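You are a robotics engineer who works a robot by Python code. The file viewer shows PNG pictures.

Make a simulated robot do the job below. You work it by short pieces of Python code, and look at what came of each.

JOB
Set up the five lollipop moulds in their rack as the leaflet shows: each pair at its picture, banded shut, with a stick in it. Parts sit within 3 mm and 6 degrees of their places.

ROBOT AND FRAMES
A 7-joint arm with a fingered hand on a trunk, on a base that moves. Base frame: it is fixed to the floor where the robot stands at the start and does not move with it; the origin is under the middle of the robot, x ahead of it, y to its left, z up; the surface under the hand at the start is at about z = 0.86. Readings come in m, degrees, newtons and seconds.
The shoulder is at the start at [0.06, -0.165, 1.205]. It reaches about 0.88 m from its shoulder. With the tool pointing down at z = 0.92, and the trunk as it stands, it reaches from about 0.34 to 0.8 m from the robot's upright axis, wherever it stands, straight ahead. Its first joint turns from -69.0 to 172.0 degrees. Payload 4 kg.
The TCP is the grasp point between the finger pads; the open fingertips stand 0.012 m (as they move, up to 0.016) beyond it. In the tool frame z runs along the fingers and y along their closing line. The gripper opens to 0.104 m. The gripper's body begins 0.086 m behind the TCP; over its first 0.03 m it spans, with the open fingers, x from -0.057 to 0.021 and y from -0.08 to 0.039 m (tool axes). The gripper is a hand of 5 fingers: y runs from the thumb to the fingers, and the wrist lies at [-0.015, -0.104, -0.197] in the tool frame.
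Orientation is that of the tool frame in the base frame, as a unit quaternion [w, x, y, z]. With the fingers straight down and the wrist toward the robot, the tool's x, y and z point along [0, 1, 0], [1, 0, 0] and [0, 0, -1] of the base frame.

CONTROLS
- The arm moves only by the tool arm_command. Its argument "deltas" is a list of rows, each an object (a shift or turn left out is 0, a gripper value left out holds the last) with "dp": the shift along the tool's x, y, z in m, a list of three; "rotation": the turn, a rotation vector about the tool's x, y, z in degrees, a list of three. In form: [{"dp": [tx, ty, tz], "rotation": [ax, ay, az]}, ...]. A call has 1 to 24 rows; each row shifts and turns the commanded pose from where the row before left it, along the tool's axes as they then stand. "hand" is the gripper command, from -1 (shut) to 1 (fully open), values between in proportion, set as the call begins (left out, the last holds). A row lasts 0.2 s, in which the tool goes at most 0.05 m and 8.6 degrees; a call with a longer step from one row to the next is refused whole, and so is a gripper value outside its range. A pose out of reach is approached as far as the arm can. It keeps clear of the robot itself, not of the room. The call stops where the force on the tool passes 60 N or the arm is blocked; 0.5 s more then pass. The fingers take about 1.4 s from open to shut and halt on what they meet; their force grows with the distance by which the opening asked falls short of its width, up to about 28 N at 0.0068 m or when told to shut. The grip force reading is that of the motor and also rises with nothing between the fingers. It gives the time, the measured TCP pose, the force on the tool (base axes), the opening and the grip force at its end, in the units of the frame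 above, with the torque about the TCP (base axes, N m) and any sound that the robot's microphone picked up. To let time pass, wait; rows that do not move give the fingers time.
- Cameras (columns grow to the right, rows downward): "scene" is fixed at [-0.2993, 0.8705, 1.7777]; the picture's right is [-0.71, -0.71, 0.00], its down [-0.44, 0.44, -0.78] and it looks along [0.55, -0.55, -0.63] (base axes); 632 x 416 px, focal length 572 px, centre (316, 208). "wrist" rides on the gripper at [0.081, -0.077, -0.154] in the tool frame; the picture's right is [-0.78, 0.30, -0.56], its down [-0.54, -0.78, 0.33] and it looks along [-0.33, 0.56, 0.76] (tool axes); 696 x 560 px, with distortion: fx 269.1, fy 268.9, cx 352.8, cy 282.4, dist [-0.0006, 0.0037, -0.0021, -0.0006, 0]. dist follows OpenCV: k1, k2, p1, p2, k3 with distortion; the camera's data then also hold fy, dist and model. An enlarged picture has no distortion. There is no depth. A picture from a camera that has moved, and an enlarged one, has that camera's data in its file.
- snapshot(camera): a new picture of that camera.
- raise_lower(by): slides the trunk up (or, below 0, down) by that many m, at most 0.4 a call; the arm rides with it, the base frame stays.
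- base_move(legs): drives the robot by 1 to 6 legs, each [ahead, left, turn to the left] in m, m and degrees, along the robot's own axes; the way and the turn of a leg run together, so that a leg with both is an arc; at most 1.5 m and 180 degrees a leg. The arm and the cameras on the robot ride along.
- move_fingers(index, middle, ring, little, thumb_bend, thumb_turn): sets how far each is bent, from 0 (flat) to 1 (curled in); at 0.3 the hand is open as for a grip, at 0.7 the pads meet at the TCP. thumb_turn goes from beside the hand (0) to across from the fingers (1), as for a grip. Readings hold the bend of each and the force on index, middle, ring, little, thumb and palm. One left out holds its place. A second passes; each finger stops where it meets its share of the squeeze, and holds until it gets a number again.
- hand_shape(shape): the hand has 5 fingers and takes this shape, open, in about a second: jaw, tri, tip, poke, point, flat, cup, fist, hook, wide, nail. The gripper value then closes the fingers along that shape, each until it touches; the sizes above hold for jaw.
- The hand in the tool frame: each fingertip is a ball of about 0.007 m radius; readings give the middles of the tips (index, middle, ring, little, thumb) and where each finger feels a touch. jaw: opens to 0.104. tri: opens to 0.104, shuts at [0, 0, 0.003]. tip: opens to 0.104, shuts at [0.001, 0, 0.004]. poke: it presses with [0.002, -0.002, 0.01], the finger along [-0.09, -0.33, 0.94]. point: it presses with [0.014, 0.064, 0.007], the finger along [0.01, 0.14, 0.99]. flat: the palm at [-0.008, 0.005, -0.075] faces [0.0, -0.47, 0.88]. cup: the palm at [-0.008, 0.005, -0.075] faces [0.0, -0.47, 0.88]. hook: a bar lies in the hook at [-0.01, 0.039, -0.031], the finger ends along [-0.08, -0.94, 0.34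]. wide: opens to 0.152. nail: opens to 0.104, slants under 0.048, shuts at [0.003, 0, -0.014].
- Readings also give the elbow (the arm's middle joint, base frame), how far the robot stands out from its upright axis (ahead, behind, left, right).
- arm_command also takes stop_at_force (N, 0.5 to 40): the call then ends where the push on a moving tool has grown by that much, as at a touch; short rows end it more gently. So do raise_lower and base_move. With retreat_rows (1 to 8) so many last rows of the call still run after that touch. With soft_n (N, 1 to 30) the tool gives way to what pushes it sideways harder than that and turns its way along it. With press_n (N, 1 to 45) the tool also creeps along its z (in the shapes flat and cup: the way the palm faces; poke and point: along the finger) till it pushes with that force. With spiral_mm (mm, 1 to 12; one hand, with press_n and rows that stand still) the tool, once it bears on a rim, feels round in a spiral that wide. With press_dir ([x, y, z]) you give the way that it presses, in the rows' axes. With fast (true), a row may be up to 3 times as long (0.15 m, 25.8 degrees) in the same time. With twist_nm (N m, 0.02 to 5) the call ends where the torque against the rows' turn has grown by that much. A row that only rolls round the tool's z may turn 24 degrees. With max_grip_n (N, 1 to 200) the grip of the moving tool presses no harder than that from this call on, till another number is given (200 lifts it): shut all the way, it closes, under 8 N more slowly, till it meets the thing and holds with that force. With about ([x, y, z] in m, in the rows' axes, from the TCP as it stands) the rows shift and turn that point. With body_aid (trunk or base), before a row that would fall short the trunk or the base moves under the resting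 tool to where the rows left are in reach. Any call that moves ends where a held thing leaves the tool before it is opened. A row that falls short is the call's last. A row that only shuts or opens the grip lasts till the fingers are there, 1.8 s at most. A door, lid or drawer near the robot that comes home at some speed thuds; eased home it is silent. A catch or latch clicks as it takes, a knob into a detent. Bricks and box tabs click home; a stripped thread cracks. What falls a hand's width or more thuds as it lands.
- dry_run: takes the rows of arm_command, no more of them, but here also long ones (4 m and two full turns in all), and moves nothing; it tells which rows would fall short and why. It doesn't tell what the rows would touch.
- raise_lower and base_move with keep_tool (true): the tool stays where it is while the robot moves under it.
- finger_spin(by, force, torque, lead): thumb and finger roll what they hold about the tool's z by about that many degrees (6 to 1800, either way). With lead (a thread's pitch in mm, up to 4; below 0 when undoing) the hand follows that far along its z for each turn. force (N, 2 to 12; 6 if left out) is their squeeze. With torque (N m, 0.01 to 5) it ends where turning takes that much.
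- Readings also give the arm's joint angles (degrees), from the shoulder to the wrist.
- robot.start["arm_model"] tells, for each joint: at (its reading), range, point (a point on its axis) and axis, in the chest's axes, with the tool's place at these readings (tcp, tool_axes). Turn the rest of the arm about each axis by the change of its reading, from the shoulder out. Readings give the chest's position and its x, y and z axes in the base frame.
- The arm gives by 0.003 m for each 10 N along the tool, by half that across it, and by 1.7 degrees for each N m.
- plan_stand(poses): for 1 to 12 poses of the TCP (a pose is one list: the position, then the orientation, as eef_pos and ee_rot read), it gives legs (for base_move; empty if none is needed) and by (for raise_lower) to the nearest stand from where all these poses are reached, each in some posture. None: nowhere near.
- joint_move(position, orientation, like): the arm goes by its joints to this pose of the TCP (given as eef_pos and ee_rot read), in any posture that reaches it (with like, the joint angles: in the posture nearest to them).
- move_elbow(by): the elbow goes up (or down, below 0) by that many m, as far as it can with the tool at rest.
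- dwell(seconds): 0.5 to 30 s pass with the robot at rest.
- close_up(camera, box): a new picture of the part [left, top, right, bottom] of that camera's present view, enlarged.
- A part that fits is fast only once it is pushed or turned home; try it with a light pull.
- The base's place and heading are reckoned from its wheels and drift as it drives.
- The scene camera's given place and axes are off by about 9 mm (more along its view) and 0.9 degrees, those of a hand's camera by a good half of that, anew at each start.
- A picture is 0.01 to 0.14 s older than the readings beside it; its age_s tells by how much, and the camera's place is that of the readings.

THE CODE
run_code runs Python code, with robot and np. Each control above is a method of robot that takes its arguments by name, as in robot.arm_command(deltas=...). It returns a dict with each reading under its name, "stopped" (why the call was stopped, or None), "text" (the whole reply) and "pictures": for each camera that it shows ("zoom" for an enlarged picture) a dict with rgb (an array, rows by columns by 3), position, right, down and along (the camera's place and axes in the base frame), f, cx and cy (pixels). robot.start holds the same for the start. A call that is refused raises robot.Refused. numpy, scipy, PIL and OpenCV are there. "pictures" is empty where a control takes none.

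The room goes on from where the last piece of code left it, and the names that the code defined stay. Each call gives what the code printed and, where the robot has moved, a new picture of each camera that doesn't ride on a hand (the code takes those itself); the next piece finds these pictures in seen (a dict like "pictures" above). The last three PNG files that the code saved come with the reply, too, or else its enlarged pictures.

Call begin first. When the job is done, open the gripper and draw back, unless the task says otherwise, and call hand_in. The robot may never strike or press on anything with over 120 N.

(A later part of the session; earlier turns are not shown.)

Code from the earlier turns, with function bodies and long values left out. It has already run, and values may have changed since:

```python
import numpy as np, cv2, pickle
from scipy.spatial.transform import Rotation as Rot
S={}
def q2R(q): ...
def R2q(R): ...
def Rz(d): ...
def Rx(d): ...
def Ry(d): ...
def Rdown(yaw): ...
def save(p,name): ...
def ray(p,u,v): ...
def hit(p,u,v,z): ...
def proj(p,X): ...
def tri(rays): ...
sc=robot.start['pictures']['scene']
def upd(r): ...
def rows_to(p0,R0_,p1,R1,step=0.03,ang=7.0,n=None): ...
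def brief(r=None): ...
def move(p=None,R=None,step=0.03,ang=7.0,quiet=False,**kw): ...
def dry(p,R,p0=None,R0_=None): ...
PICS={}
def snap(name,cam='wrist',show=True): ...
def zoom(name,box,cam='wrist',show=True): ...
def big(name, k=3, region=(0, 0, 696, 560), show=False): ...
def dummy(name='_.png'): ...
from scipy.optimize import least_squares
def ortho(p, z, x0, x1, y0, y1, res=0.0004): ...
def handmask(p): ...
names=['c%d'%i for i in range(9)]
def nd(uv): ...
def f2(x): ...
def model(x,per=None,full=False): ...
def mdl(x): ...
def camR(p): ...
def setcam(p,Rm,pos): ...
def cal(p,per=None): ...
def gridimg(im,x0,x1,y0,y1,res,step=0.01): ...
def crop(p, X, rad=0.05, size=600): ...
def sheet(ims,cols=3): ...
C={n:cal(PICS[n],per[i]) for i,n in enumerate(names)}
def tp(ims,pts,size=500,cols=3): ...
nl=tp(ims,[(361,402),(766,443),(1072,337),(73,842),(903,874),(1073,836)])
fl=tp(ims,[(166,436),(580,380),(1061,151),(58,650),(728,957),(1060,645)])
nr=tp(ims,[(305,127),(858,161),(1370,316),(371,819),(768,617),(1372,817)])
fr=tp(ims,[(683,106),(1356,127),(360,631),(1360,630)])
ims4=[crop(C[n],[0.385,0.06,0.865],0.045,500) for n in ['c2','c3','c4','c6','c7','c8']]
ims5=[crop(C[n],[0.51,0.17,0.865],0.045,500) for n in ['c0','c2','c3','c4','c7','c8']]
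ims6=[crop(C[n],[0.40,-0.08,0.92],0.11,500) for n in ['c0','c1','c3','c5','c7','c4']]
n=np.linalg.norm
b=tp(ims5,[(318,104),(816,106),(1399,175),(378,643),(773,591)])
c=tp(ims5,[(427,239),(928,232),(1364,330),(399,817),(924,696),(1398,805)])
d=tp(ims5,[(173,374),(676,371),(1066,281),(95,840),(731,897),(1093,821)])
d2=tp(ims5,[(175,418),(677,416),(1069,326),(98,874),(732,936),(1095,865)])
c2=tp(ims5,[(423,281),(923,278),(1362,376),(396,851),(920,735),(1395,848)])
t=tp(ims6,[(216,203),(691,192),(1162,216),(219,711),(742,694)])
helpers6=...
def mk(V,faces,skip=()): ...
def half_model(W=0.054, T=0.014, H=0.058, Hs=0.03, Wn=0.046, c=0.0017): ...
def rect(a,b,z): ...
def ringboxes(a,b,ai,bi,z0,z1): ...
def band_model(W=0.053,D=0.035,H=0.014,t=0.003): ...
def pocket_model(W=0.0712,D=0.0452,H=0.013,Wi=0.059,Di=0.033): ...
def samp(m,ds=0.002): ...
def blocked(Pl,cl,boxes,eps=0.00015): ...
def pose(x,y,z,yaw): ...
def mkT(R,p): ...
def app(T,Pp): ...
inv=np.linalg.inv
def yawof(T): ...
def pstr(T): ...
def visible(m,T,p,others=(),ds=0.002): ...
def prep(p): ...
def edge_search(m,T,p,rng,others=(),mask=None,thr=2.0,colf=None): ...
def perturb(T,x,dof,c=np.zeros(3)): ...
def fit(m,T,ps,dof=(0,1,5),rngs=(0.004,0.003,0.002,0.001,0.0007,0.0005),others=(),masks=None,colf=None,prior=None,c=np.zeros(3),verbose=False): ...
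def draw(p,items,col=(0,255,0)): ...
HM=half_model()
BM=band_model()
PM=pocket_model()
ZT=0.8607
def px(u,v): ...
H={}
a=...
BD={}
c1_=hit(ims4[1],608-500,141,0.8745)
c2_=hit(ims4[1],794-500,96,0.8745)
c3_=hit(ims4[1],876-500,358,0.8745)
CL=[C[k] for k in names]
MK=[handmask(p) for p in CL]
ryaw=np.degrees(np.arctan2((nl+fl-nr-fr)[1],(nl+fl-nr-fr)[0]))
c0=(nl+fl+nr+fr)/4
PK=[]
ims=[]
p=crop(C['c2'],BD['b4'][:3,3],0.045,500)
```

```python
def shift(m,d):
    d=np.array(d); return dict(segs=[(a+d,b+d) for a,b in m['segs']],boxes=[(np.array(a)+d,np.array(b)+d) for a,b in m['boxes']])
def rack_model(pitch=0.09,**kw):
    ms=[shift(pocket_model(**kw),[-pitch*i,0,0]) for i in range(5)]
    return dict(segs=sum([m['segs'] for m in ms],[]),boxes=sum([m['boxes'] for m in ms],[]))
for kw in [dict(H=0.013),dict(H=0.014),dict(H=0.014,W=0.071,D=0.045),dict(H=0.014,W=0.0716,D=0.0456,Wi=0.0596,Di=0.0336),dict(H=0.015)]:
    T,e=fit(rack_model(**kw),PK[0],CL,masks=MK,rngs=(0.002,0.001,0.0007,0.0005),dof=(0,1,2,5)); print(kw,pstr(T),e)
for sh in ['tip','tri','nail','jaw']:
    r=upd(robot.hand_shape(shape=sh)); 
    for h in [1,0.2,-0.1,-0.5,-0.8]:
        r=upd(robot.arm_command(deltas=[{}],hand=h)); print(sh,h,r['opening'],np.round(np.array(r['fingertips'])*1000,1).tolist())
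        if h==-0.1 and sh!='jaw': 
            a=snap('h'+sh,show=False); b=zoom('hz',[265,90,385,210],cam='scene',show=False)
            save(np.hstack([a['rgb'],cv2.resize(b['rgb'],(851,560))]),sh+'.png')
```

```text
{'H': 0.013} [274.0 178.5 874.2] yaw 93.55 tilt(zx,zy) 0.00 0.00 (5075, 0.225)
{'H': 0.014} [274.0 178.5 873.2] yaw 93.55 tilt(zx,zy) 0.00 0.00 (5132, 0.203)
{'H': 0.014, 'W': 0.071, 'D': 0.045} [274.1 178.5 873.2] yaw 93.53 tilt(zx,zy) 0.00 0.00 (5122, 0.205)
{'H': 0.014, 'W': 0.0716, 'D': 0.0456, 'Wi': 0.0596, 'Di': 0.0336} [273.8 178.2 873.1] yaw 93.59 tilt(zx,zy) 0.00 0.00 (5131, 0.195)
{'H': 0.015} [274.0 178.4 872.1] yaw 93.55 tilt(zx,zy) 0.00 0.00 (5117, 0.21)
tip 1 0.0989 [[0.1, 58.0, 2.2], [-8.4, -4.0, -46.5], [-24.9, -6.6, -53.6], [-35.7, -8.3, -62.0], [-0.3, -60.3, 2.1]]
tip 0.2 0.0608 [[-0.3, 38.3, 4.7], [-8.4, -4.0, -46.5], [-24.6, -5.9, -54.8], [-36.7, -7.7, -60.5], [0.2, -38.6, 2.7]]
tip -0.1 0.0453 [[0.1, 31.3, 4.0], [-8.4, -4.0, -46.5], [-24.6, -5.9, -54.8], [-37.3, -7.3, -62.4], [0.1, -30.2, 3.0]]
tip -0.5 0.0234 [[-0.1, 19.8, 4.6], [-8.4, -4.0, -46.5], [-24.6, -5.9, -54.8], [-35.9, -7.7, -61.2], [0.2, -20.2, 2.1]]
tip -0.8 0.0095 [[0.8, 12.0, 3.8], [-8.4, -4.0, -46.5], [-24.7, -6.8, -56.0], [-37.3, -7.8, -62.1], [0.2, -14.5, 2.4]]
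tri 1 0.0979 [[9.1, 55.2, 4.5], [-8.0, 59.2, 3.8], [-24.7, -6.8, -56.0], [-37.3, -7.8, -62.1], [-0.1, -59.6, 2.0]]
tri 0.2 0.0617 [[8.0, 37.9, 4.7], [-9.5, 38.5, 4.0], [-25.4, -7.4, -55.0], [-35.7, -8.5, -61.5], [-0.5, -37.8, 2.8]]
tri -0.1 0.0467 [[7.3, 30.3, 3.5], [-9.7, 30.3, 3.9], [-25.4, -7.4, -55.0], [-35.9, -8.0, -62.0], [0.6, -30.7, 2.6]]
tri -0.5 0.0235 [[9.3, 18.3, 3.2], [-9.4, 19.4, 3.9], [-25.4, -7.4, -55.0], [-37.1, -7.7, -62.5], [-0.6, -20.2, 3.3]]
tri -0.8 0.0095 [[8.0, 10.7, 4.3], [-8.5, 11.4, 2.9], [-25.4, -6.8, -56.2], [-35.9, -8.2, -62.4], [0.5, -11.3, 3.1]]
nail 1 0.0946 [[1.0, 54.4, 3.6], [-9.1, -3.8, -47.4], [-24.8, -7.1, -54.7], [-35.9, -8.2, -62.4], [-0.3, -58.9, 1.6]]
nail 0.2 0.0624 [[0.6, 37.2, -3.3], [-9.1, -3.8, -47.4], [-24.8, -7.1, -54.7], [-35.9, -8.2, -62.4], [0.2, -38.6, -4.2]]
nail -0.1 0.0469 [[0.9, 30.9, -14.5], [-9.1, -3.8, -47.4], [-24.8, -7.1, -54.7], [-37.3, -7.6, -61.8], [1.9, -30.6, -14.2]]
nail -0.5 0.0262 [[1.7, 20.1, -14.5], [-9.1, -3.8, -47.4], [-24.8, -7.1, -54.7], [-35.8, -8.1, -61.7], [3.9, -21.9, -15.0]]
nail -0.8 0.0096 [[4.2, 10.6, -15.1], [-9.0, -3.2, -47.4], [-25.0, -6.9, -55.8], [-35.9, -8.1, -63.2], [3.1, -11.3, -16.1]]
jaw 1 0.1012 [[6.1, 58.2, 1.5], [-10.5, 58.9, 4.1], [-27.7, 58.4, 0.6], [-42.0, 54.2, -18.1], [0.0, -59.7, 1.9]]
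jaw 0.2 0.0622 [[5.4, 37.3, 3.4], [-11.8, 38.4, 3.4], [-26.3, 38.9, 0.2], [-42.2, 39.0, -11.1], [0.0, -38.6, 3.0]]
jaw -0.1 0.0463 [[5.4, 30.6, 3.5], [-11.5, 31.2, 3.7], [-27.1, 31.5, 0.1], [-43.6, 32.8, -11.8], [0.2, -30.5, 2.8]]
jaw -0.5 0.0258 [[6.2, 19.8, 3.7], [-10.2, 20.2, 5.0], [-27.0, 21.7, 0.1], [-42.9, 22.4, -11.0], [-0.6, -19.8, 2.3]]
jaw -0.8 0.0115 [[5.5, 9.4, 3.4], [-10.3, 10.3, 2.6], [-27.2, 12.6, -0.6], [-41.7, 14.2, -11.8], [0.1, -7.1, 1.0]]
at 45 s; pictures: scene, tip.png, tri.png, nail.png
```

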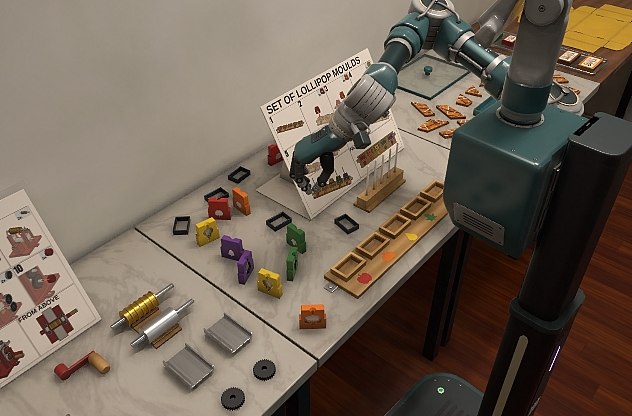

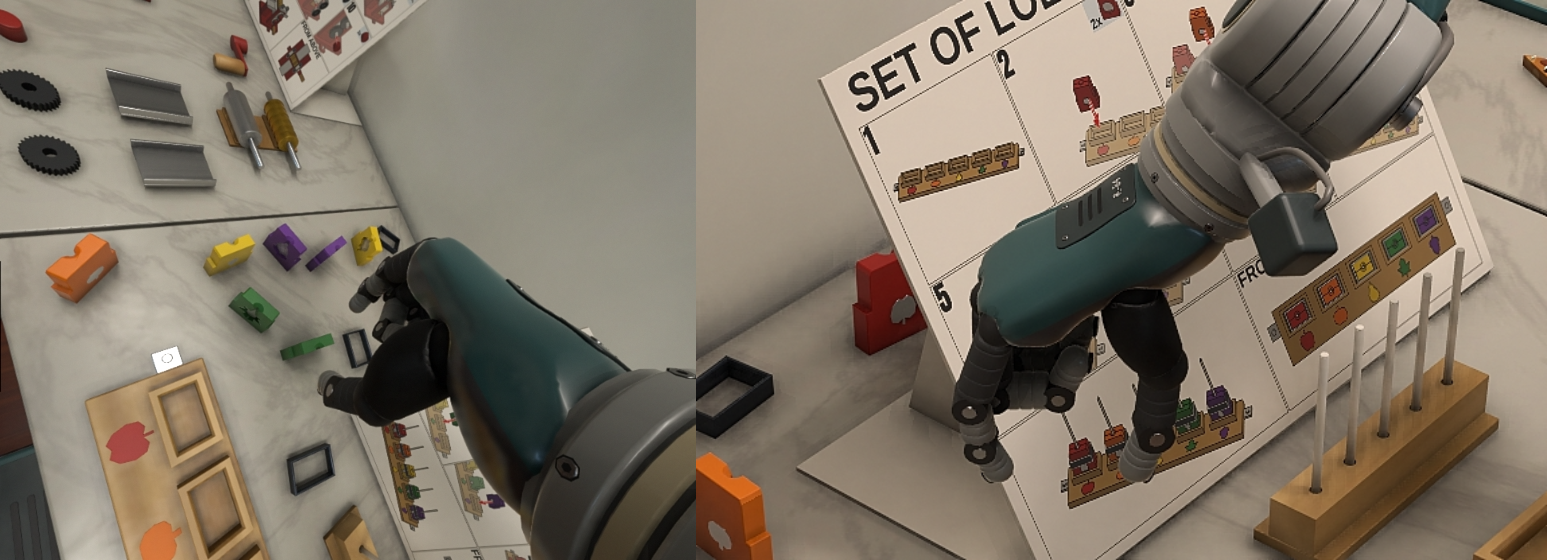

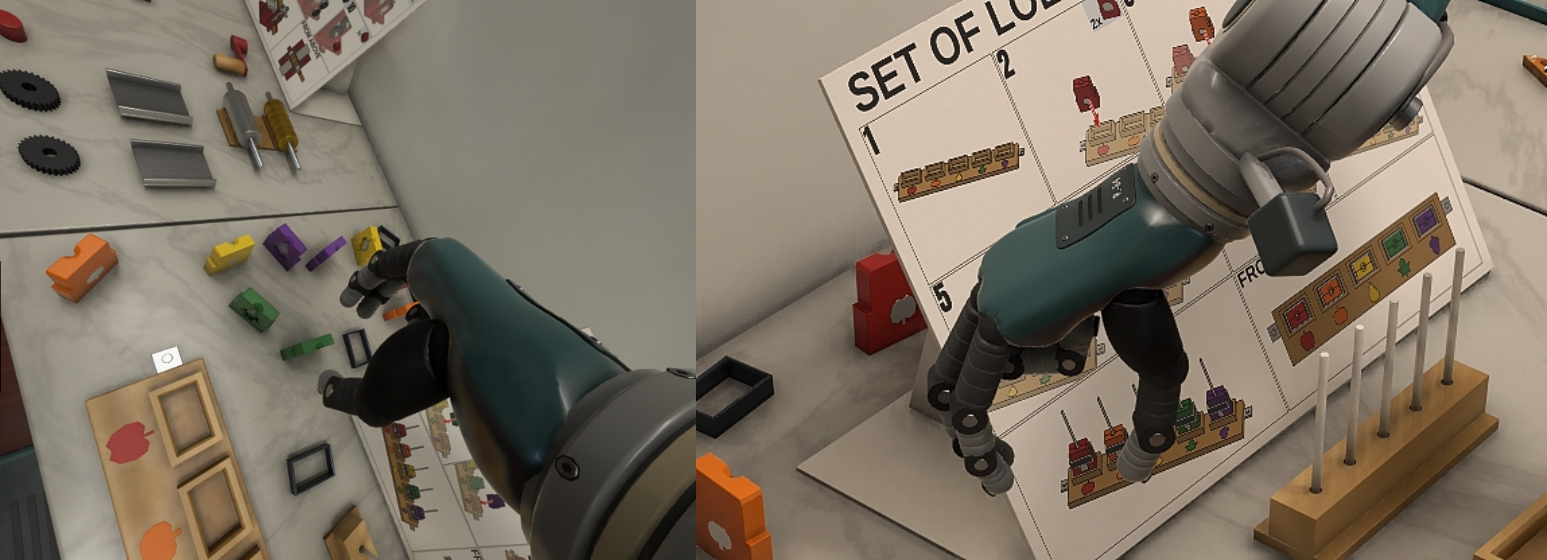

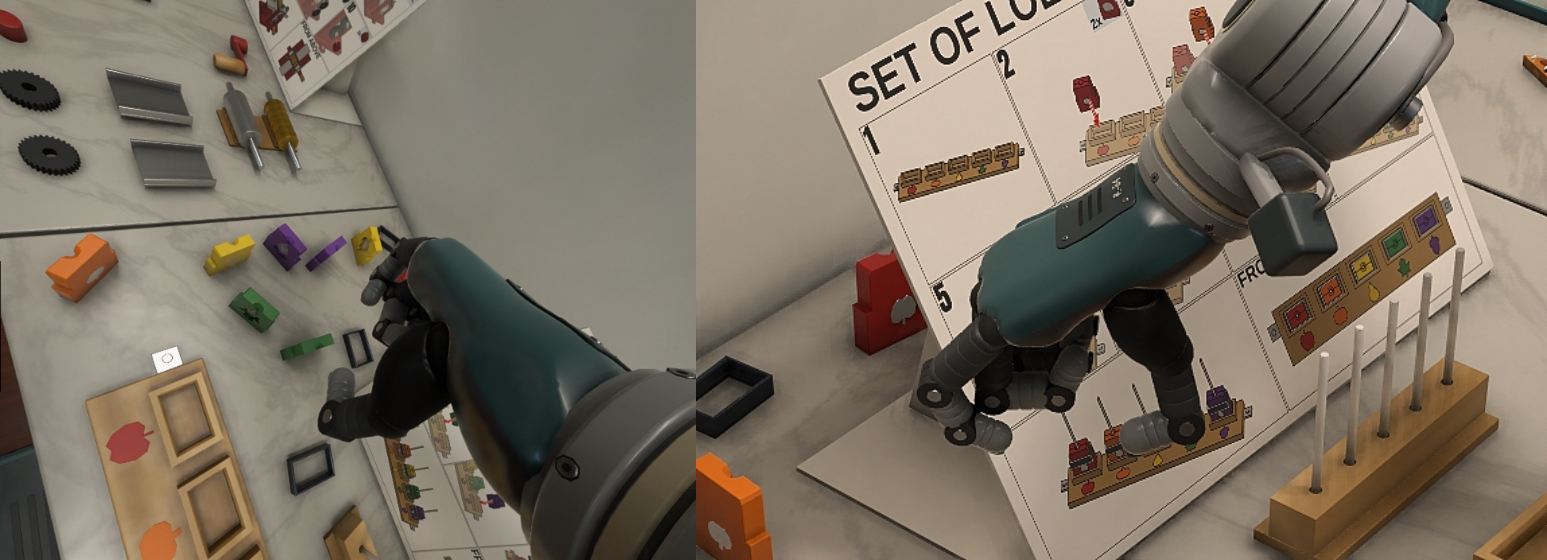

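```python
RM=rack_model(H=0.014,W=0.0714,D=0.0454,Wi=0.0594,Di=0.0334); RACK=pose(0.2739,0.1784,0.8730,93.56)
r=upd(robot.hand_shape(shape='tip'))
ims=[crop(C[k],[0.625,0.105,1.12],0.04,300) for k in ['c0','c1','c2','c3','c6','c4']]
ims+=[crop(C[k],[0.455,0.115,0.865],0.04,300) for k in ['c0','c1','c2','c3','c7','c4']]
ims+=[crop(C[k],[0.655,0.125,0.865],0.04,300) for k in ['c0','c1','c2','c3','c7','c4']]
ims+=[crop(C[k],[0.65,-0.29,1.12],0.06,300) for k in ['c0','c1','c2','c3','c6','c4']]
save(sheet(ims,6),'a.png'); imsL=ims
save(sheet([crop(C[k],[0.64,0.0,0.95],0.16,700) for k in ['c2','c7']]+[crop(C[k],[0.76,0.43,0.86],0.05,700) for k in ['c5','c6']],2),'b.png')
```

```text
at 46 s; pictures: scene, a.png, b.png
```

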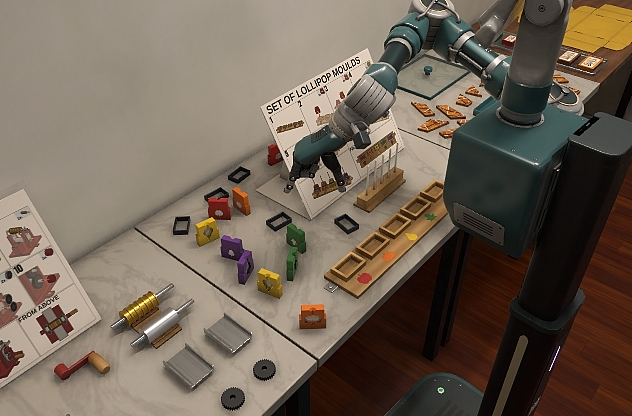

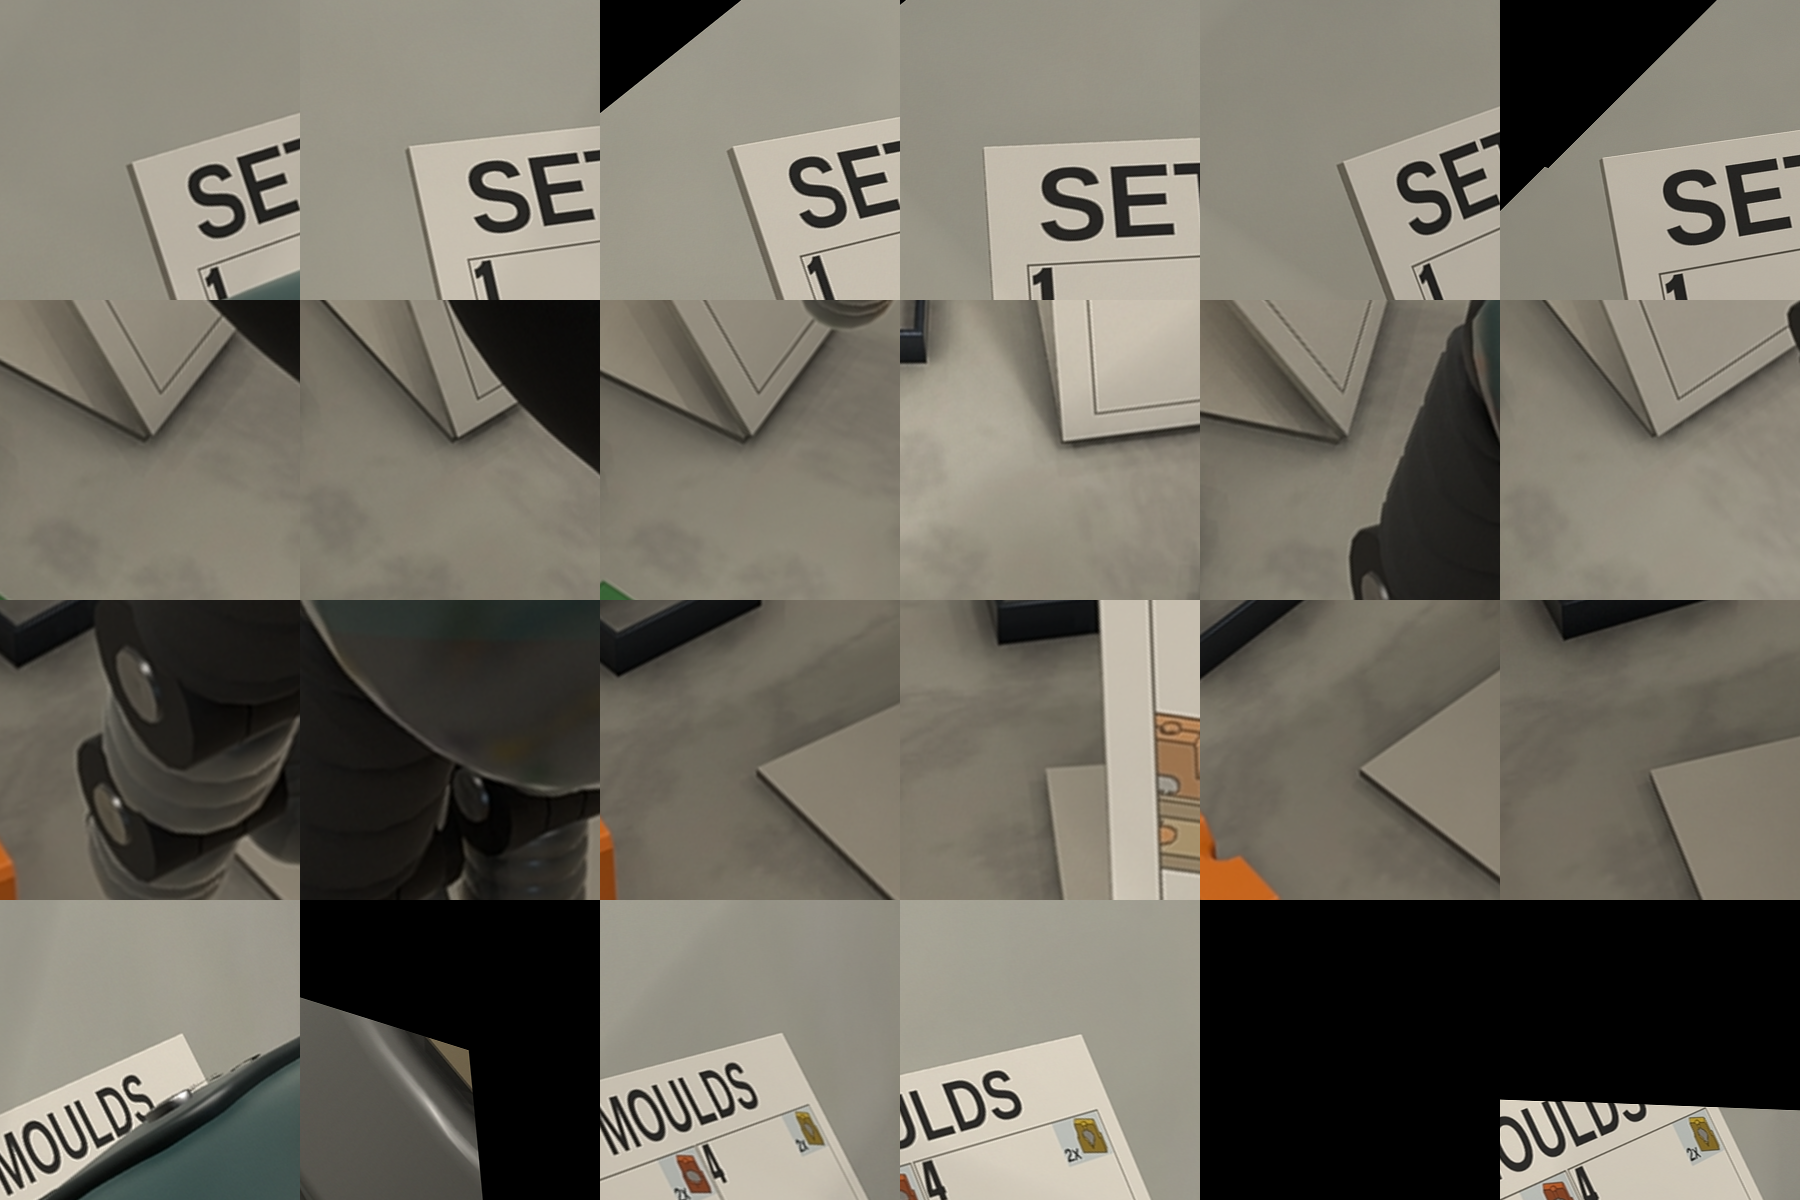

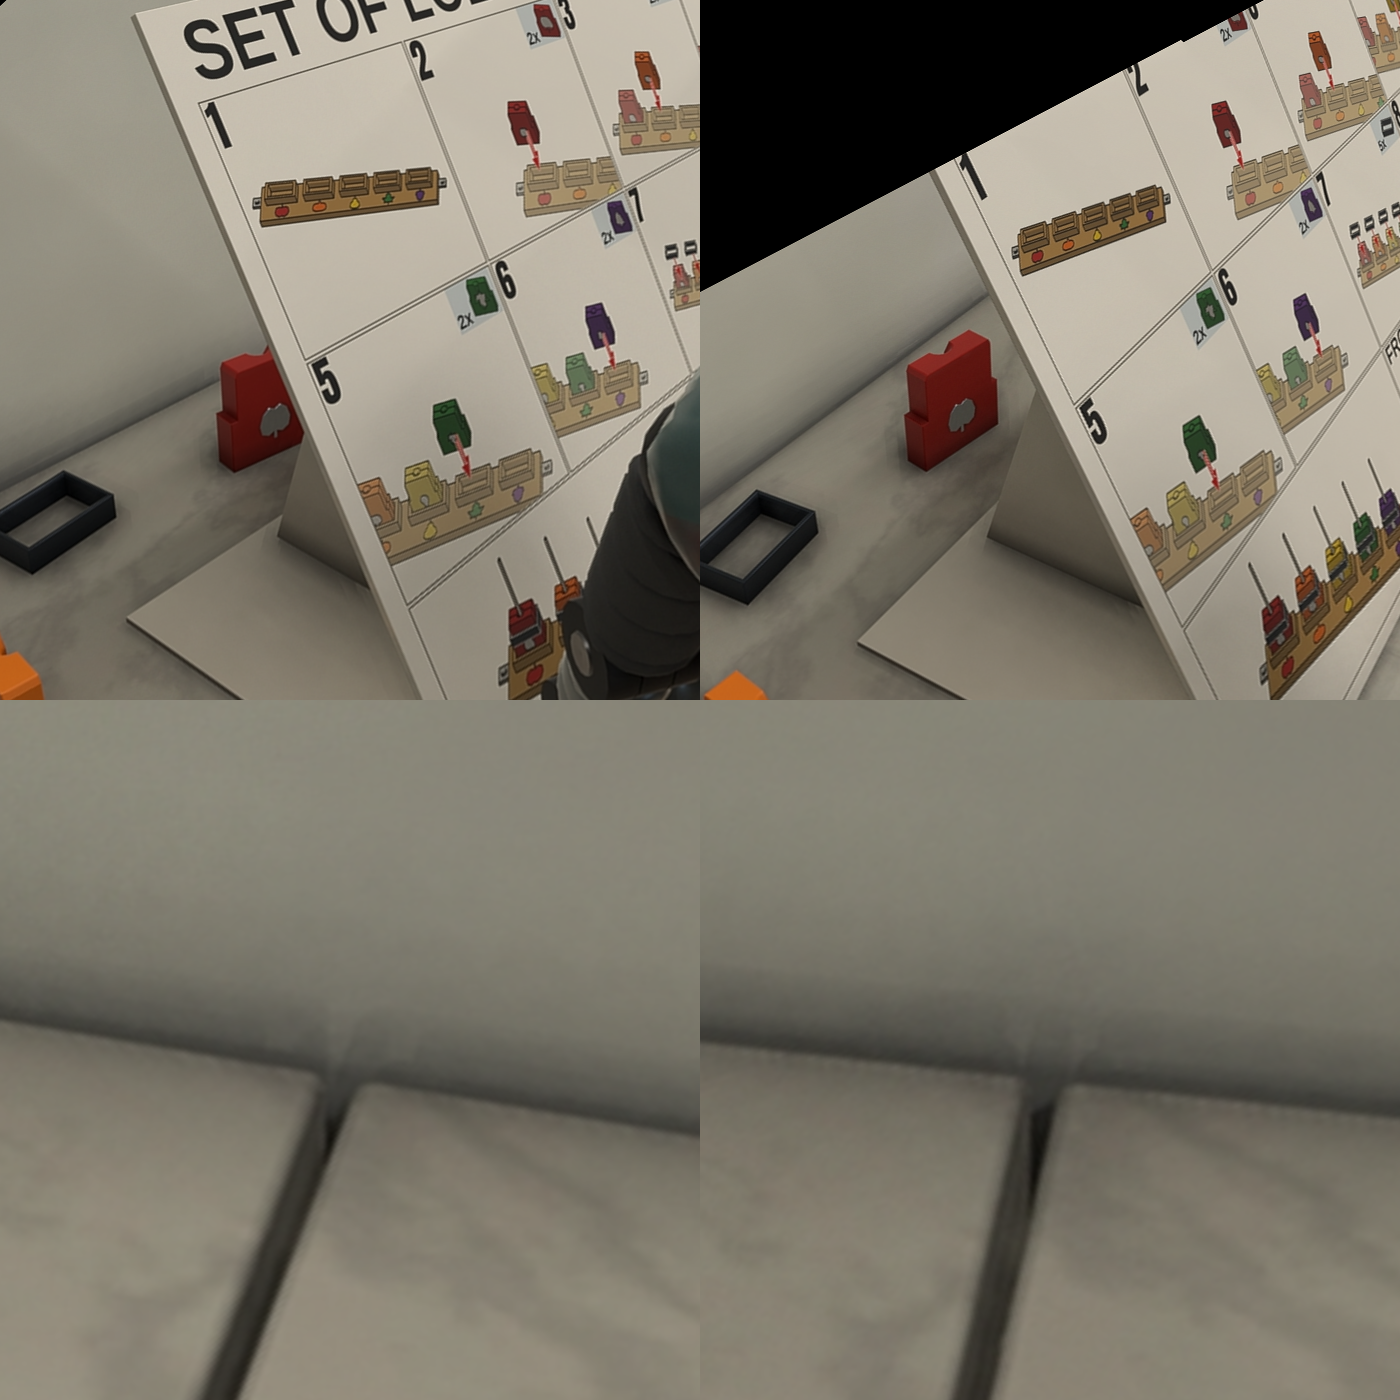

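```python
LTL=tp(imsL,[(133,163),(410,147),(733,148),(984,147),(1343,162),(1603,158)],300,6)
LBL=tp(imsL,[(151,433),(455,436),(750,435),(1063,440),(1346,435),(1658,434)],300,6)
LBB=tp(imsL,[(757,771),(1046,768),(1361,769),(1651,771)],300,6)
LTR=tp(imsL,[(182,1034),(782,1033),(1081,1035)],300,6)
i2=[crop(C[k],[0.64,0.0,0.95],0.16,700) for k in ['c2','c7']]+[crop(C[k],[0.76,0.43,0.86],0.05,700) for k in ['c5','c6']]
WED=tp(i2,[(278,537),(988,538)],700,2)
WC=hit(i2[2],362,1082-700,ZT); print(WC,hit(i2[3],1066-700,1083-700,ZT), hit(i2[1],0,500,ZT),hit(i2[1],280,302,ZT))
print(hit(i2[1],1037-700,394,0.95), tp(i2,[(304,428),(1037,394)],700,2))
print('front edge',hit(C['c0'],*proj(C['c0'],[*px(135,1190),0.919])[0],ZT))
# scene camera calibration from the halves
zs=[zoom('s%d'%i,b,cam='scene',show=False) for i,b in enumerate([[160,160,300,252],[200,240,340,332]])]
save(sheet([draw(z,[(HM,H[k]) for k in H]+[(BM,BD[k]) for k in BD]) for z in zs],2),'a.png')
print(robot.start['arm_model'])
```

```text
[ 606.5  122.9 1126.4] [0.2 0.1 0.2 0.3 0.1 0.1]
[457.5 111.3 866. ] [0.3 0.5 0.1 0.2 0.2 0.4]
[649.1 126.1 863.2] [0.5 0.5 0.1 0.1]
[ 638.7 -296.1 1126.8] [0.1 0.1 0.1]
[644.1  43.6 864.3] [0.1 0.1]
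[0.7532 0.426  0.8607] [0.7531 0.4261 0.8607] [0.779  0.1059 0.8607] [ 0.7877 -0.1232  0.8607]
[618.1  43.3 948.3] [9.9 9.9]
[0.6241 0.0307 0.95  ] [0.6181 0.0433 0.9483]
front edge [0.1915 0.3904 0.8607]
{'at': [126.72, -0.31, -71.21, 100.47, -86.79, 108.55, -78.69], 'range': [[-66.0, 170.0], [-23.0, 147.0], [-147.0, 147.0], [2.0, 144.0], [-164.0, 164.0], [-115.0, 115.0], [-172.0, 172.0]], 'point': [[0.0575, -0.0945, 0.0001], [0.0575, -0.1645, 0.0001], [0.1392, -0.1639, 0.0612], [0.3257, -0.1436, 0.209], [0.306, -0.0448, 0.2362], [0.2322, 0.1576, 0.2669], [0.2654, 0.1575, 0.2231]], 'axis': [[0.0, -1.0, 0.0005], [0.5995, -0.0004, -0.8004], [0.8004, 0.0057, 0.5995], [-0.5661, -0.3218, 0.7589], [-0.3393, 0.93, 0.1412], [-0.7817, -0.1953, -0.5923], [0.604, -0.0007, -0.797]], 'slides': [False, False, False, False, False, False, False], 'tcp': [0.3372, 0.1725, 0.0699], 'tool_axes': [[0.0011, 1.0, 0.0], [1.0, -0.0011, 0.0027], [0.0027, 0.0, -1.0]]}
at 49 s; pictures: a.png
```

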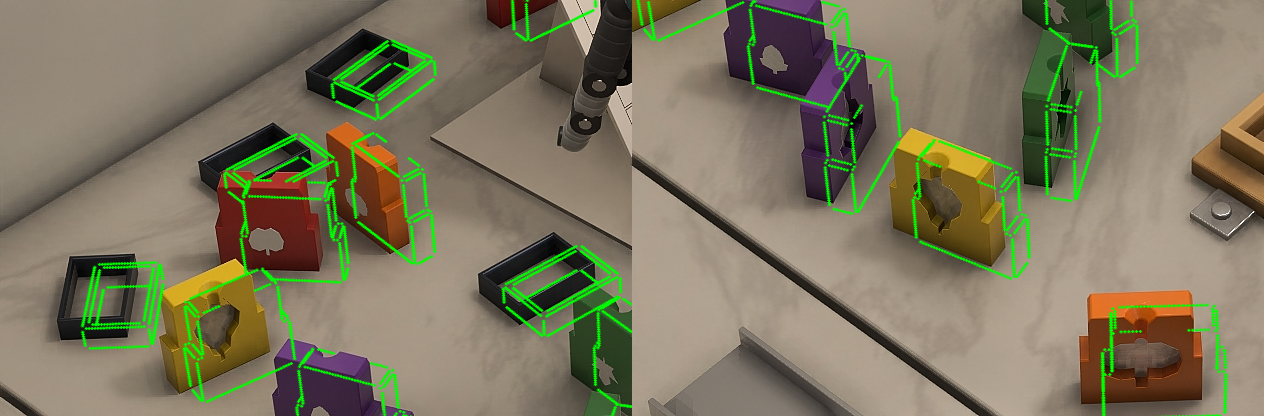

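```python
corr=[(0,LBB,(431,139)),(0,app(H['redA'],[-0.027,-0.014,0]),(219,269)),(0,app(H['redA'],[0.027,-0.014,0]),(320,270)),
(0,app(H['yelB'],[0.027,0,0]),(178,393)),(0,app(H['yelB'],[-0.027,0,0]),(269,353)),
(1,app(H['orA'],[0.027,0,0]),(1081-632,402)),(1,app(H['orA'],[-0.027,0,0]),(1202-632,402)),(1,app(H['yelA'],[0.027,0,0]),(893-632,232)),(1,app(H['yelA'],[-0.027,0,0]),(992-632,267)),
(2,LTL,(260.3,106.3)),(2,LTR,(368.5,48))]
def scal(p,x=None):
    x=SCAL if x is None else x
    q=setcam(p,Rot.from_rotvec(x[:3]).as_matrix()@camR(p),p['position']+x[3:]); q['cal']=True; return q
zz=zs+[sc]
s=least_squares(lambda x:np.concatenate([(proj(scal(zz[i],x),X)[0]-uv)*(1 if i<2 else 3) for i,X,uv in corr]+[x[3:]/0.01]),np.zeros(6),x_scale=0.001)
SCAL=s.x; print(np.degrees(s.x[:3]),s.x[3:],s.fun.round(1))
helpers7=r'''
AM=robot.start['arm_model']; JAT=np.array(AM['at']); JR=np.array(AM['range']); JP=np.array(AM['point']); JA=np.array(AM['axis']); JA/=np.linalg.norm(JA,axis=1)[:,None]
_T=np.array(AM['tool_axes']); _U,_,_V=np.linalg.svd(_T.T); TCP0=mkT(_U@_V,AM['tcp'])
_K=[np.array([[0,-a[2],a[1]],[a[2],0,-a[0]],[-a[1],a[0],0]]) for a in JA]; _K2=[k@k for k in _K]
def fk(q):
    T=np.eye(4); Ts=[]; d=np.radians(q-JAT)
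    for i in range(7):
        Rm=np.eye(3)+np.sin(d[i])*_K[i]+(1-np.cos(d[i]))*_K2[i]; A=np.eye(4); A[:3,:3]=Rm; A[:3,3]=JP[i]-Rm@JP[i]; T=T@A; Ts.append(T)
    return T@TCP0,Ts
def rotvec(R):
    v=np.array([R[2,1]-R[1,2],R[0,2]-R[2,0],R[1,0]-R[0,1]])/2; s=np.linalg.norm(v); c=(np.trace(R)-1)/2
    return v if s<1e-9 else v/s*np.arctan2(s,c)
def ik(Tt,q0,it=40,marg=3,center=0.0):
    q=np.array(q0,float); lo=JR[:,0]+marg; hi=JR[:,1]-marg; q=np.clip(q,lo,hi)
    for k in range(it):
        T,Ts=fk(q); e=np.r_[Tt[:3,3]-T[:3,3],0.3*rotvec(Tt[:3,:3]@T[:3,:3].T)]
        if np.linalg.norm(e)<3e-4 and (center==0 or k>it//2): break
        Jm=np.zeros((6,7))
        for i in range(7):
            a=Ts[i][:3,:3]@JA[i]; p_=Ts[i][:3,:3]@JP[i]+Ts[i][:3,3]; r=T[:3,3]-p_
            Jm[:3,i]=(a[1]*r[2]-a[2]*r[1],a[2]*r[0]-a[0]*r[2],a[0]*r[1]-a[1]*r[0]); Jm[3:,i]=0.3*a
        for _ in range(2):
            Ji=Jm.T@np.linalg.inv(Jm@Jm.T+2e-4*np.eye(6)); dq=Ji@e
            if center and k<it//2:
                u=(q-(lo+hi)/2)/((hi-lo)/2); g=-center*u**5; dq=dq+(np.eye(7)-Ji@Jm)@g
            st=((q<=lo+1e-6)&(dq<0))|((q>=hi-1e-6)&(dq>0))
            if not st.any(): break
            Jm[:,st]=0
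        m=np.abs(dq).max(); dq*=min(1,0.4/max(m,1e-9)); q=np.clip(q+np.degrees(dq),lo,hi)
    return q,np.linalg.norm(e)
def chestT(r=None):
    r=r or S['r']; A=np.array(r['chest axes']).T; U,_,V=np.linalg.svd(A); return mkT(U@V,r['chest position'])
def line(a,b,r0,r1,n): return [(*(np.array(a)+(np.array(b)-np.array(a))*t),r0+(r1-r0)*t) for t in np.linspace(0,1,n)]
def hand_spheres(op=0.06,shape='tip'):
    h=op/2+0.007; s=[]
    xs=[0.0] if shape=='tip' else [0.009,-0.009]
    for x in xs:
        s+=line((x,h,0.004),(x+0.002,h+0.010,-0.013),0.008,0.010,3)+line((x+0.002,h+0.010,-0.013),(x+0.005,0.5*h+0.027,-0.037),0.010,0.011,3)+line((x+0.005,0.5*h+0.027,-0.037),(x+0.01,0.025,-0.078),0.011,0.013,4)
    s+=line((0,-h,0.003),(0.002,-h-0.012,-0.02),0.009,0.011,3)+line((0.002,-h-0.012,-0.02),(0.004,-0.5*h-0.024,-0.055),0.011,0.016,4)+line((0.004,-0.5*h-0.024,-0.055),(0.0,-0.035,-0.09),0.018,0.018,3)
    for x in (-0.008,-0.026,-0.044): s+=line((x,0.028,-0.04),(x,0.022,-0.08),0.012,0.014,3)+[(x,0.003,-0.043,0.011)]
    for x in (0.006,-0.016,-0.04): s+=line((x,0.018,-0.085),(x*0.7-0.004,-0.05,-0.125),0.018,0.022,5)
    w=np.array([-0.015,-0.104,-0.197]); a=np.array([0,0.604,0.797])
    s+=line(w+a*0.075,w+a*0.02,0.037,0.042,3)+[(*w,0.052)]
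    c=np.array([0.081,-0.077,-0.154])-0.012*np.array([-0.33,0.56,0.76]); s+=[(*c,0.026)]+line(c,w+a*0.03,0.018,0.018,4)
    return np.array(s)
def arm_spheres(q,Tc):
    T,Ts=fk(q); g=lambda i,j: app(Tc@Ts[i],JP[j])
    sh=g(0,1); el=g(2,3); w5=g(4,5); w7=g(5,6)
    return np.array(line(sh,el,0.06,0.055,8)+line(el,w5,0.055,0.045,9)+line(w5,w7,0.047,0.047,2))
'''
open('helpers7.py','w').write(helpers7); exec(helpers7)
q=np.array(S['r']['joint angles']); Tc=chestT(); print(Tc@fk(q)[0],S['p'],S['R'])
upd(robot.arm_command(deltas=[{}],hand=-0.1))
z=scal(zoom('hz',[270,0,540,215],cam='scene',show=False)); 
def drawsph(p,sp,k=2):
    im=cv2.resize(p['rgb'],None,fx=k,fy=k,interpolation=cv2.INTER_CUBIC)
    for s_ in sp:
        u,v=proj(p,s_[:3])[0]; cv2.circle(im,(int(u*k),int(v*k)),int(k*s_[3]*p['f']/((s_[:3]-p['position'])@p['along'])),(0,255,0),1,cv2.LINE_AA)
    return im
hs=hand_spheres(0.046); hw=np.c_[app(mkT(S['R'],S['p']),hs[:,:3]),hs[:,3]]
save(drawsph(z,np.vstack([hw,arm_spheres(q,Tc)])),'a.png')
```

```text
[ 0.2283 -0.0914 -0.5634] [-0.0044 -0.0043 -0.0062] [ 0.1 -1.7  1.7 -0.1 -1.6  2.2 -0.3  1.3  0.4 -0.9  0.2  3.   0.6 -1.3 -0.4 -3.2 -1.   0.4  1.1  0.1 -0.6  0.3 -0.4 -0.4 -0.6]
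[[-0.7075  0.7067  0.0029  0.3594]
 [ 0.7067  0.7075  0.0037  0.1972]
 [ 0.0006  0.0046 -1.      1.0604]
 [ 0.      0.      0.      1.    ]] [0.3628 0.1985 1.06  ] [[-0.7081  0.7061 -0.0003]
 [ 0.7061  0.7081  0.0045]
 [ 0.0034  0.0029 -1.    ]]
at 52 s; pictures: scene, a.png
```

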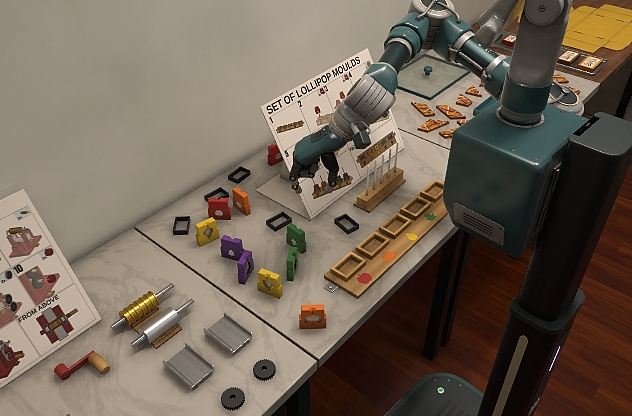

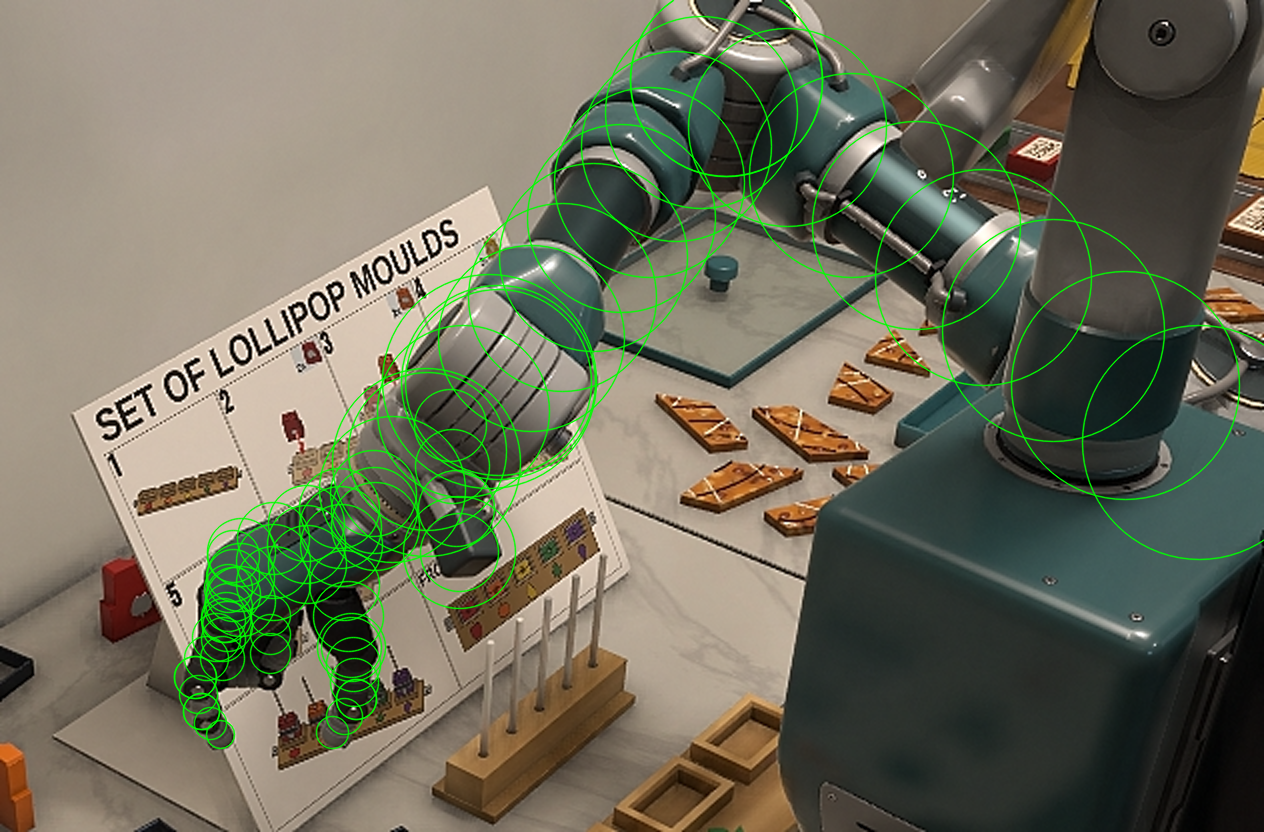

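```python
helpers8=r'''
def obox(T,lo,hi): 
    lo=np.array(lo,float);hi=np.array(hi,float); return (T@mkT(np.eye(3),(lo+hi)/2),(hi-lo)/2)
def static_env():
    E={}
    TT=pose(0.7796,0,0,3.55)
    E['table']=obox(TT,(-0.565,-1.5,0.82),(0,1.5,ZT)); E['wall']=obox(TT,(0.0,-2,0),(0.5,2,2.5))
    ex=(LTR-LTL)/np.linalg.norm(LTR-LTL); ey=LTL-LBL; L=np.linalg.norm(ey); ey=ey-ex*(ey@ex); ey/=np.linalg.norm(ey); ez=np.cross(ex,ey)
    E['leaf']=obox(mkT(np.stack([ex,ey,ez],1),LBL),(0,0,-0.004),(0.421,L,0.001))
    TL=pose(LBL[0],LBL[1],ZT,4.4); E['leafbase']=obox(TL,(0,-0.421,0),(0.193,0,0.003))
    for i,(a,b,h) in enumerate([(0.03,0.185,0.03),(0.05,0.178,0.07),(0.075,0.17,0.12),(0.10,0.16,0.17),(0.125,0.15,0.21)]): E['wedge%d'%i]=obox(TL,(a,-0.34,0),(b,-0.08,h))
    d=np.array([-0.21,0.425+0.35,0]); 
    E['leaf2']=obox(mkT(np.stack([ex,ey,ez],1),np.array([0.549,0.644,0.865])),(-0.43,0,-0.004),(0,L,0.001))
    E['rollers']=obox(np.eye(4),(0.42,0.485,ZT),(0.55,0.70,ZT+0.055))
    TS=pose(0.4048,-0.0925,ZT,4.4); E['holder']=obox(TS,(-0.022,-0.088,0),(0.022,0.088,0.036)); E['sticks']=obox(TS,(-0.004,-0.067,0),(0.004,0.067,0.124))
    E['rack']=obox(RACK,(-0.41,-0.03,-0.013),(0.05,0.07,0.014))
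    return E
def env(skip=()):
    E=static_env()
    for k,T in H.items(): E[k]=obox(T,(-0.027,-0.014,0),(0.027,0,0.058))
    for k,T in BD.items(): E[k]=obox(T,(-0.0265,-0.0175,0),(0.0265,0.0175,0.014))
    for k,T in globals().get('STK',{}).items(): E[k]=obox(T,(-0.003,-0.003,0),(0.003,0.003,0.12))
    ks=[k for k in E if not any(k==s for s in skip)]
    return ks,np.array([E[k][0][:3,:3] for k in ks]),np.array([E[k][0][:3,3] for k in ks]),np.array([E[k][1] for k in ks])
def clear(sp,E,all_=False):
    ks,Rb,cb,hb=E; d=np.abs(np.einsum('bji,bnj->bni',Rb,sp[None,:,:3]-cb[:,None,:]))-hb[:,None,:]
    D=np.linalg.norm(np.maximum(d,0),axis=2)+np.minimum(d.max(2),0)-sp[None,:,3]
    if all_: 
        m=D.min(1); return [(ks[b],round(m[b]*1000),int(D[b].argmin())) for b in np.argsort(m)[:4]]
    b,i=np.unravel_index(D.argmin(),D.shape); return D[b,i],ks[b],i
def wsph(T,hs): return np.c_[app(T,hs[:,:3]),hs[:,3]]
def Rtool(psi,roll=0,pitch=0):
    # roll about the closing line (tool y), pitch about tool x
    return Rdown(psi)@Ry(roll)@Rx(pitch)
def grasp_T(c,R): return mkT(R,np.array(c)-R@np.array([0,0,0.003]))
'''
open('helpers8.py','w').write(helpers8); exec(helpers8)
E=env(skip=['redB'])
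c=app(H['redB'],[0,-0.007,0.049])
res=[]
for nm,psi0,op in [('end',-93.7,0.06),('end2',86.3,0.06),('th',-3.7,0.04),('th2',176.3,0.04)]:
    hs=hand_spheres(op)
    for dps in (-15,0,15):
      for roll in range(-70,71,5):
        for pitch in range(-40,41,5):
            R=Rtool(psi0+dps,roll,pitch); T=grasp_T(c,R); sp=wsph(T,hs)
            res.append((nm,dps,roll,pitch,*clear(sp,E),app(T,[-0.015,-0.104,-0.197]).round(3)))
for nm in ['end','end2','th','th2']:
    for pm in (0,10,20,30,40):
        for dm in (0,15):
            rr=sorted([r for r in res if r[0]==nm and abs(r[3])<=pm and abs(r[1])<=dm],key=lambda r:-r[4]); print(pm,dm,rr[0])
```

```text
0 0 ('end', 0, 15, 0, np.float64(-0.00943857388416429), 'wedge2', np.int64(42), array([0.649, 0.103, 1.099]))
0 15 ('end', 0, 15, 0, np.float64(-0.00943857388416429), 'wedge2', np.int64(42), array([0.649, 0.103, 1.099]))
10 0 ('end', 0, 15, -5, np.float64(-0.008741904793429374), 'wedge2', np.int64(30), array([0.653, 0.119, 1.09 ]))
10 15 ('end', 0, 15, -5, np.float64(-0.008741904793429374), 'wedge2', np.int64(30), array([0.653, 0.119, 1.09 ]))
20 0 ('end', 0, 15, -5, np.float64(-0.008741904793429374), 'wedge2', np.int64(30), array([0.653, 0.119, 1.09 ]))
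20 15 ('end', 15, 10, -20, np.float64(-0.00040768629526566867), 'wedge2', np.int64(30), array([0.635, 0.149, 1.057]))
30 0 ('end', 0, 15, -5, np.float64(-0.008741904793429374), 'wedge2', np.int64(30), array([0.653, 0.119, 1.09 ]))
30 15 ('end', 15, 10, -20, np.float64(-0.00040768629526566867), 'wedge2', np.int64(30), array([0.635, 0.149, 1.057]))
40 0 ('end', 0, 15, -5, np.float64(-0.008741904793429374), 'wedge2', np.int64(30), array([0.653, 0.119, 1.09 ]))
40 15 ('end', 15, 10, -20, np.float64(-0.00040768629526566867), 'wedge2', np.int64(30), array([0.635, 0.149, 1.057]))
0 0 ('end2', 0, 5, 0, np.float64(-0.010572659062023747), 'wedge4', np.int64(51), array([ 0.734, -0.111,  1.108]))
0 15 ('end2', -15, 10, 0, np.float64(-0.006974584321356763), 'wedge4', np.int64(51), array([ 0.722, -0.12 ,  1.104]))
10 0 ('end2', 0, 5, 5, np.float64(-0.0036538622568561795), 'wedge4', np.int64(51), array([ 0.736, -0.094,  1.116]))
10 15 ('end2', 0, 5, 5, np.float64(-0.0036538622568561795), 'wedge4', np.int64(51), array([ 0.736, -0.094,  1.116]))
20 0 ('end2', 0, 5, 5, np.float64(-0.0036538622568561795), 'wedge4', np.int64(51), array([ 0.736, -0.094,  1.116]))
20 15 ('end2', 15, 0, 15, np.float64(-0.0024578832324738745), 'leaf', np.int64(51), array([ 0.733, -0.05 ,  1.13 ]))
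30 0 ('end2', 0, 5, 5, np.float64(-0.0036538622568561795), 'wedge4', np.int64(51), array([ 0.736, -0.094,  1.116]))
30 15 ('end2', 15, 0, 15, np.float64(-0.0024578832324738745), 'leaf', np.int64(51), array([ 0.733, -0.05 ,  1.13 ]))
40 0 ('end2', 0, 0, 40, np.float64(-0.0020998373599730516), 'wedge4', np.int64(51), array([0.726, 0.042, 1.13 ]))
40 15 ('end2', -15, -10, 40, np.float64(-0.001391840610661478), 'leaf', np.int64(51), array([0.702, 0.048, 1.129]))
0 0 ('th', 0, -50, 0, np.float64(-0.00520874583249472), 'leaf', np.int64(50), array([0.614, 0.144, 1.05 ]))
0 15 ('th', -15, -45, 0, np.float64(0.01099816890516948), 'wall', np.int64(5), array([0.652, 0.152, 1.062]))
10 0 ('th', 0, -45, 10, np.float64(0.01074103368546504), 'wall', np.int64(5), array([0.65 , 0.14 , 1.072]))
10 15 ('th', -15, -50, -5, np.float64(0.012616849399017815), 'wall', np.int64(5), array([0.637, 0.162, 1.043]))
20 0 ('th', 0, -45, 10, np.float64(0.01074103368546504), 'wall', np.int64(5), array([0.65 , 0.14 , 1.072]))
20 15 ('th', -15, -50, -5, np.float64(0.012616849399017815), 'wall', np.int64(5), array([0.637, 0.162, 1.043]))
30 0 ('th', 0, -45, 10, np.float64(0.01074103368546504), 'wall', np.int64(5), array([0.65 , 0.14 , 1.072]))
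30 15 ('th', -15, -50, -5, np.float64(0.012616849399017815), 'wall', np.int64(5), array([0.637, 0.162, 1.043]))
40 0 ('th', 0, -45, 10, np.float64(0.01074103368546504), 'wall', np.int64(5), array([0.65 , 0.14 , 1.072]))
40 15 ('th', -15, -50, -5, np.float64(0.012616849399017815), 'wall', np.int64(5), array([0.637, 0.162, 1.043]))
0 0 ('th2', 0, -70, 0, np.float64(-0.06056722105617791), 'wall', np.int64(50), array([ 0.8  , -0.195,  0.992]))
0 15 ('th2', -15, -70, 0, np.float64(-0.007505047370469815), 'wall', np.int64(50), array([ 0.748, -0.212,  0.992]))
10 0 ('th2', 0, -70, 10, np.float64(-0.02276657981050812), 'wall', np.int64(50), array([ 0.763, -0.206,  0.997]))
10 15 ('th2', -15, -40, 10, np.float64(-0.0006416937167342471), 'wedge1', np.int64(5), array([ 0.732, -0.147,  1.084]))
20 0 ('th2', 0, -25, 20, np.float64(-0.0011924614171664634), 'wedge1', np.int64(5), array([ 0.732, -0.088,  1.119]))
20 15 ('th2', -15, -10, 20, np.float64(0.0010373290858296889), 'wedge1', np.int64(5), array([ 0.728, -0.038,  1.132]))
30 0 ('th2', 0, 15, 25, np.float64(-0.0009763562018303314), 'wedge1', np.int64(5), array([0.723, 0.066, 1.123]))
30 15 ('th2', -15, -10, 20, np.float64(0.0010373290858296889), 'wedge1', np.int64(5), array([ 0.728, -0.038,  1.132]))
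40 0 ('th2', 0, 15, 25, np.float64(-0.0009763562018303314), 'wedge1', np.int64(5), array([0.723, 0.066, 1.123]))
40 15 ('th2', -15, -10, 20, np.float64(0.0010373290858296889), 'wedge1', np.int64(5), array([ 0.728, -0.038,  1.132]))
at 52 s; pictures: none, as the robot has not moved
```

```python
z1=scal(zoom('sb',[260,200,632,416],cam='scene',show=False))
im=cv2.resize(z1['rgb'],None,fx=2,fy=2,interpolation=cv2.INTER_CUBIC); im=(255*(im/255.)**0.6).astype(np.uint8)
for zz_,col in [(0.0,(0,255,0)),(0.2,(255,255,0))]:
    for X in [(0.24,y,zz_) for y in np.linspace(-.24,.24,13)]+[(x,0.24,zz_) for x in np.linspace(-.24,.24,13)]+[(x,-0.24,zz_) for x in np.linspace(-.24,.24,13)]:
        u,v=proj(z1,X)[0]*2; cv2.circle(im,(int(u),int(v)),2,col,-1)
save(im,'a.png')
print('leg foot right',hit(z1,(432-260)*632/372,(357-200)*632/372+ (416-216*632/372)/2,0))
im=ortho(C['c3'],0.2,-0.3,0.4,-0.45,0.5,0.001)[0]; im=(255*(im/255.)**0.6).astype(np.uint8)
im2=ortho(C['c4'],0.2,-0.3,0.4,-0.45,0.5,0.001)[0]; im2=(255*(im2/255.)**0.6).astype(np.uint8)
save(np.hstack([gridimg(im,-0.3,0.4,-0.45,0.5,0.001,0.05),gridimg(im2,-0.3,0.4,-0.45,0.5,0.001,0.05)]),'b.png')
save(PICS['w5'],'c.png')
```

```text
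leg foot right [ 0.344  -0.4165 -0.    ]
at 52 s; pictures: a.png, b.png, c.png
```

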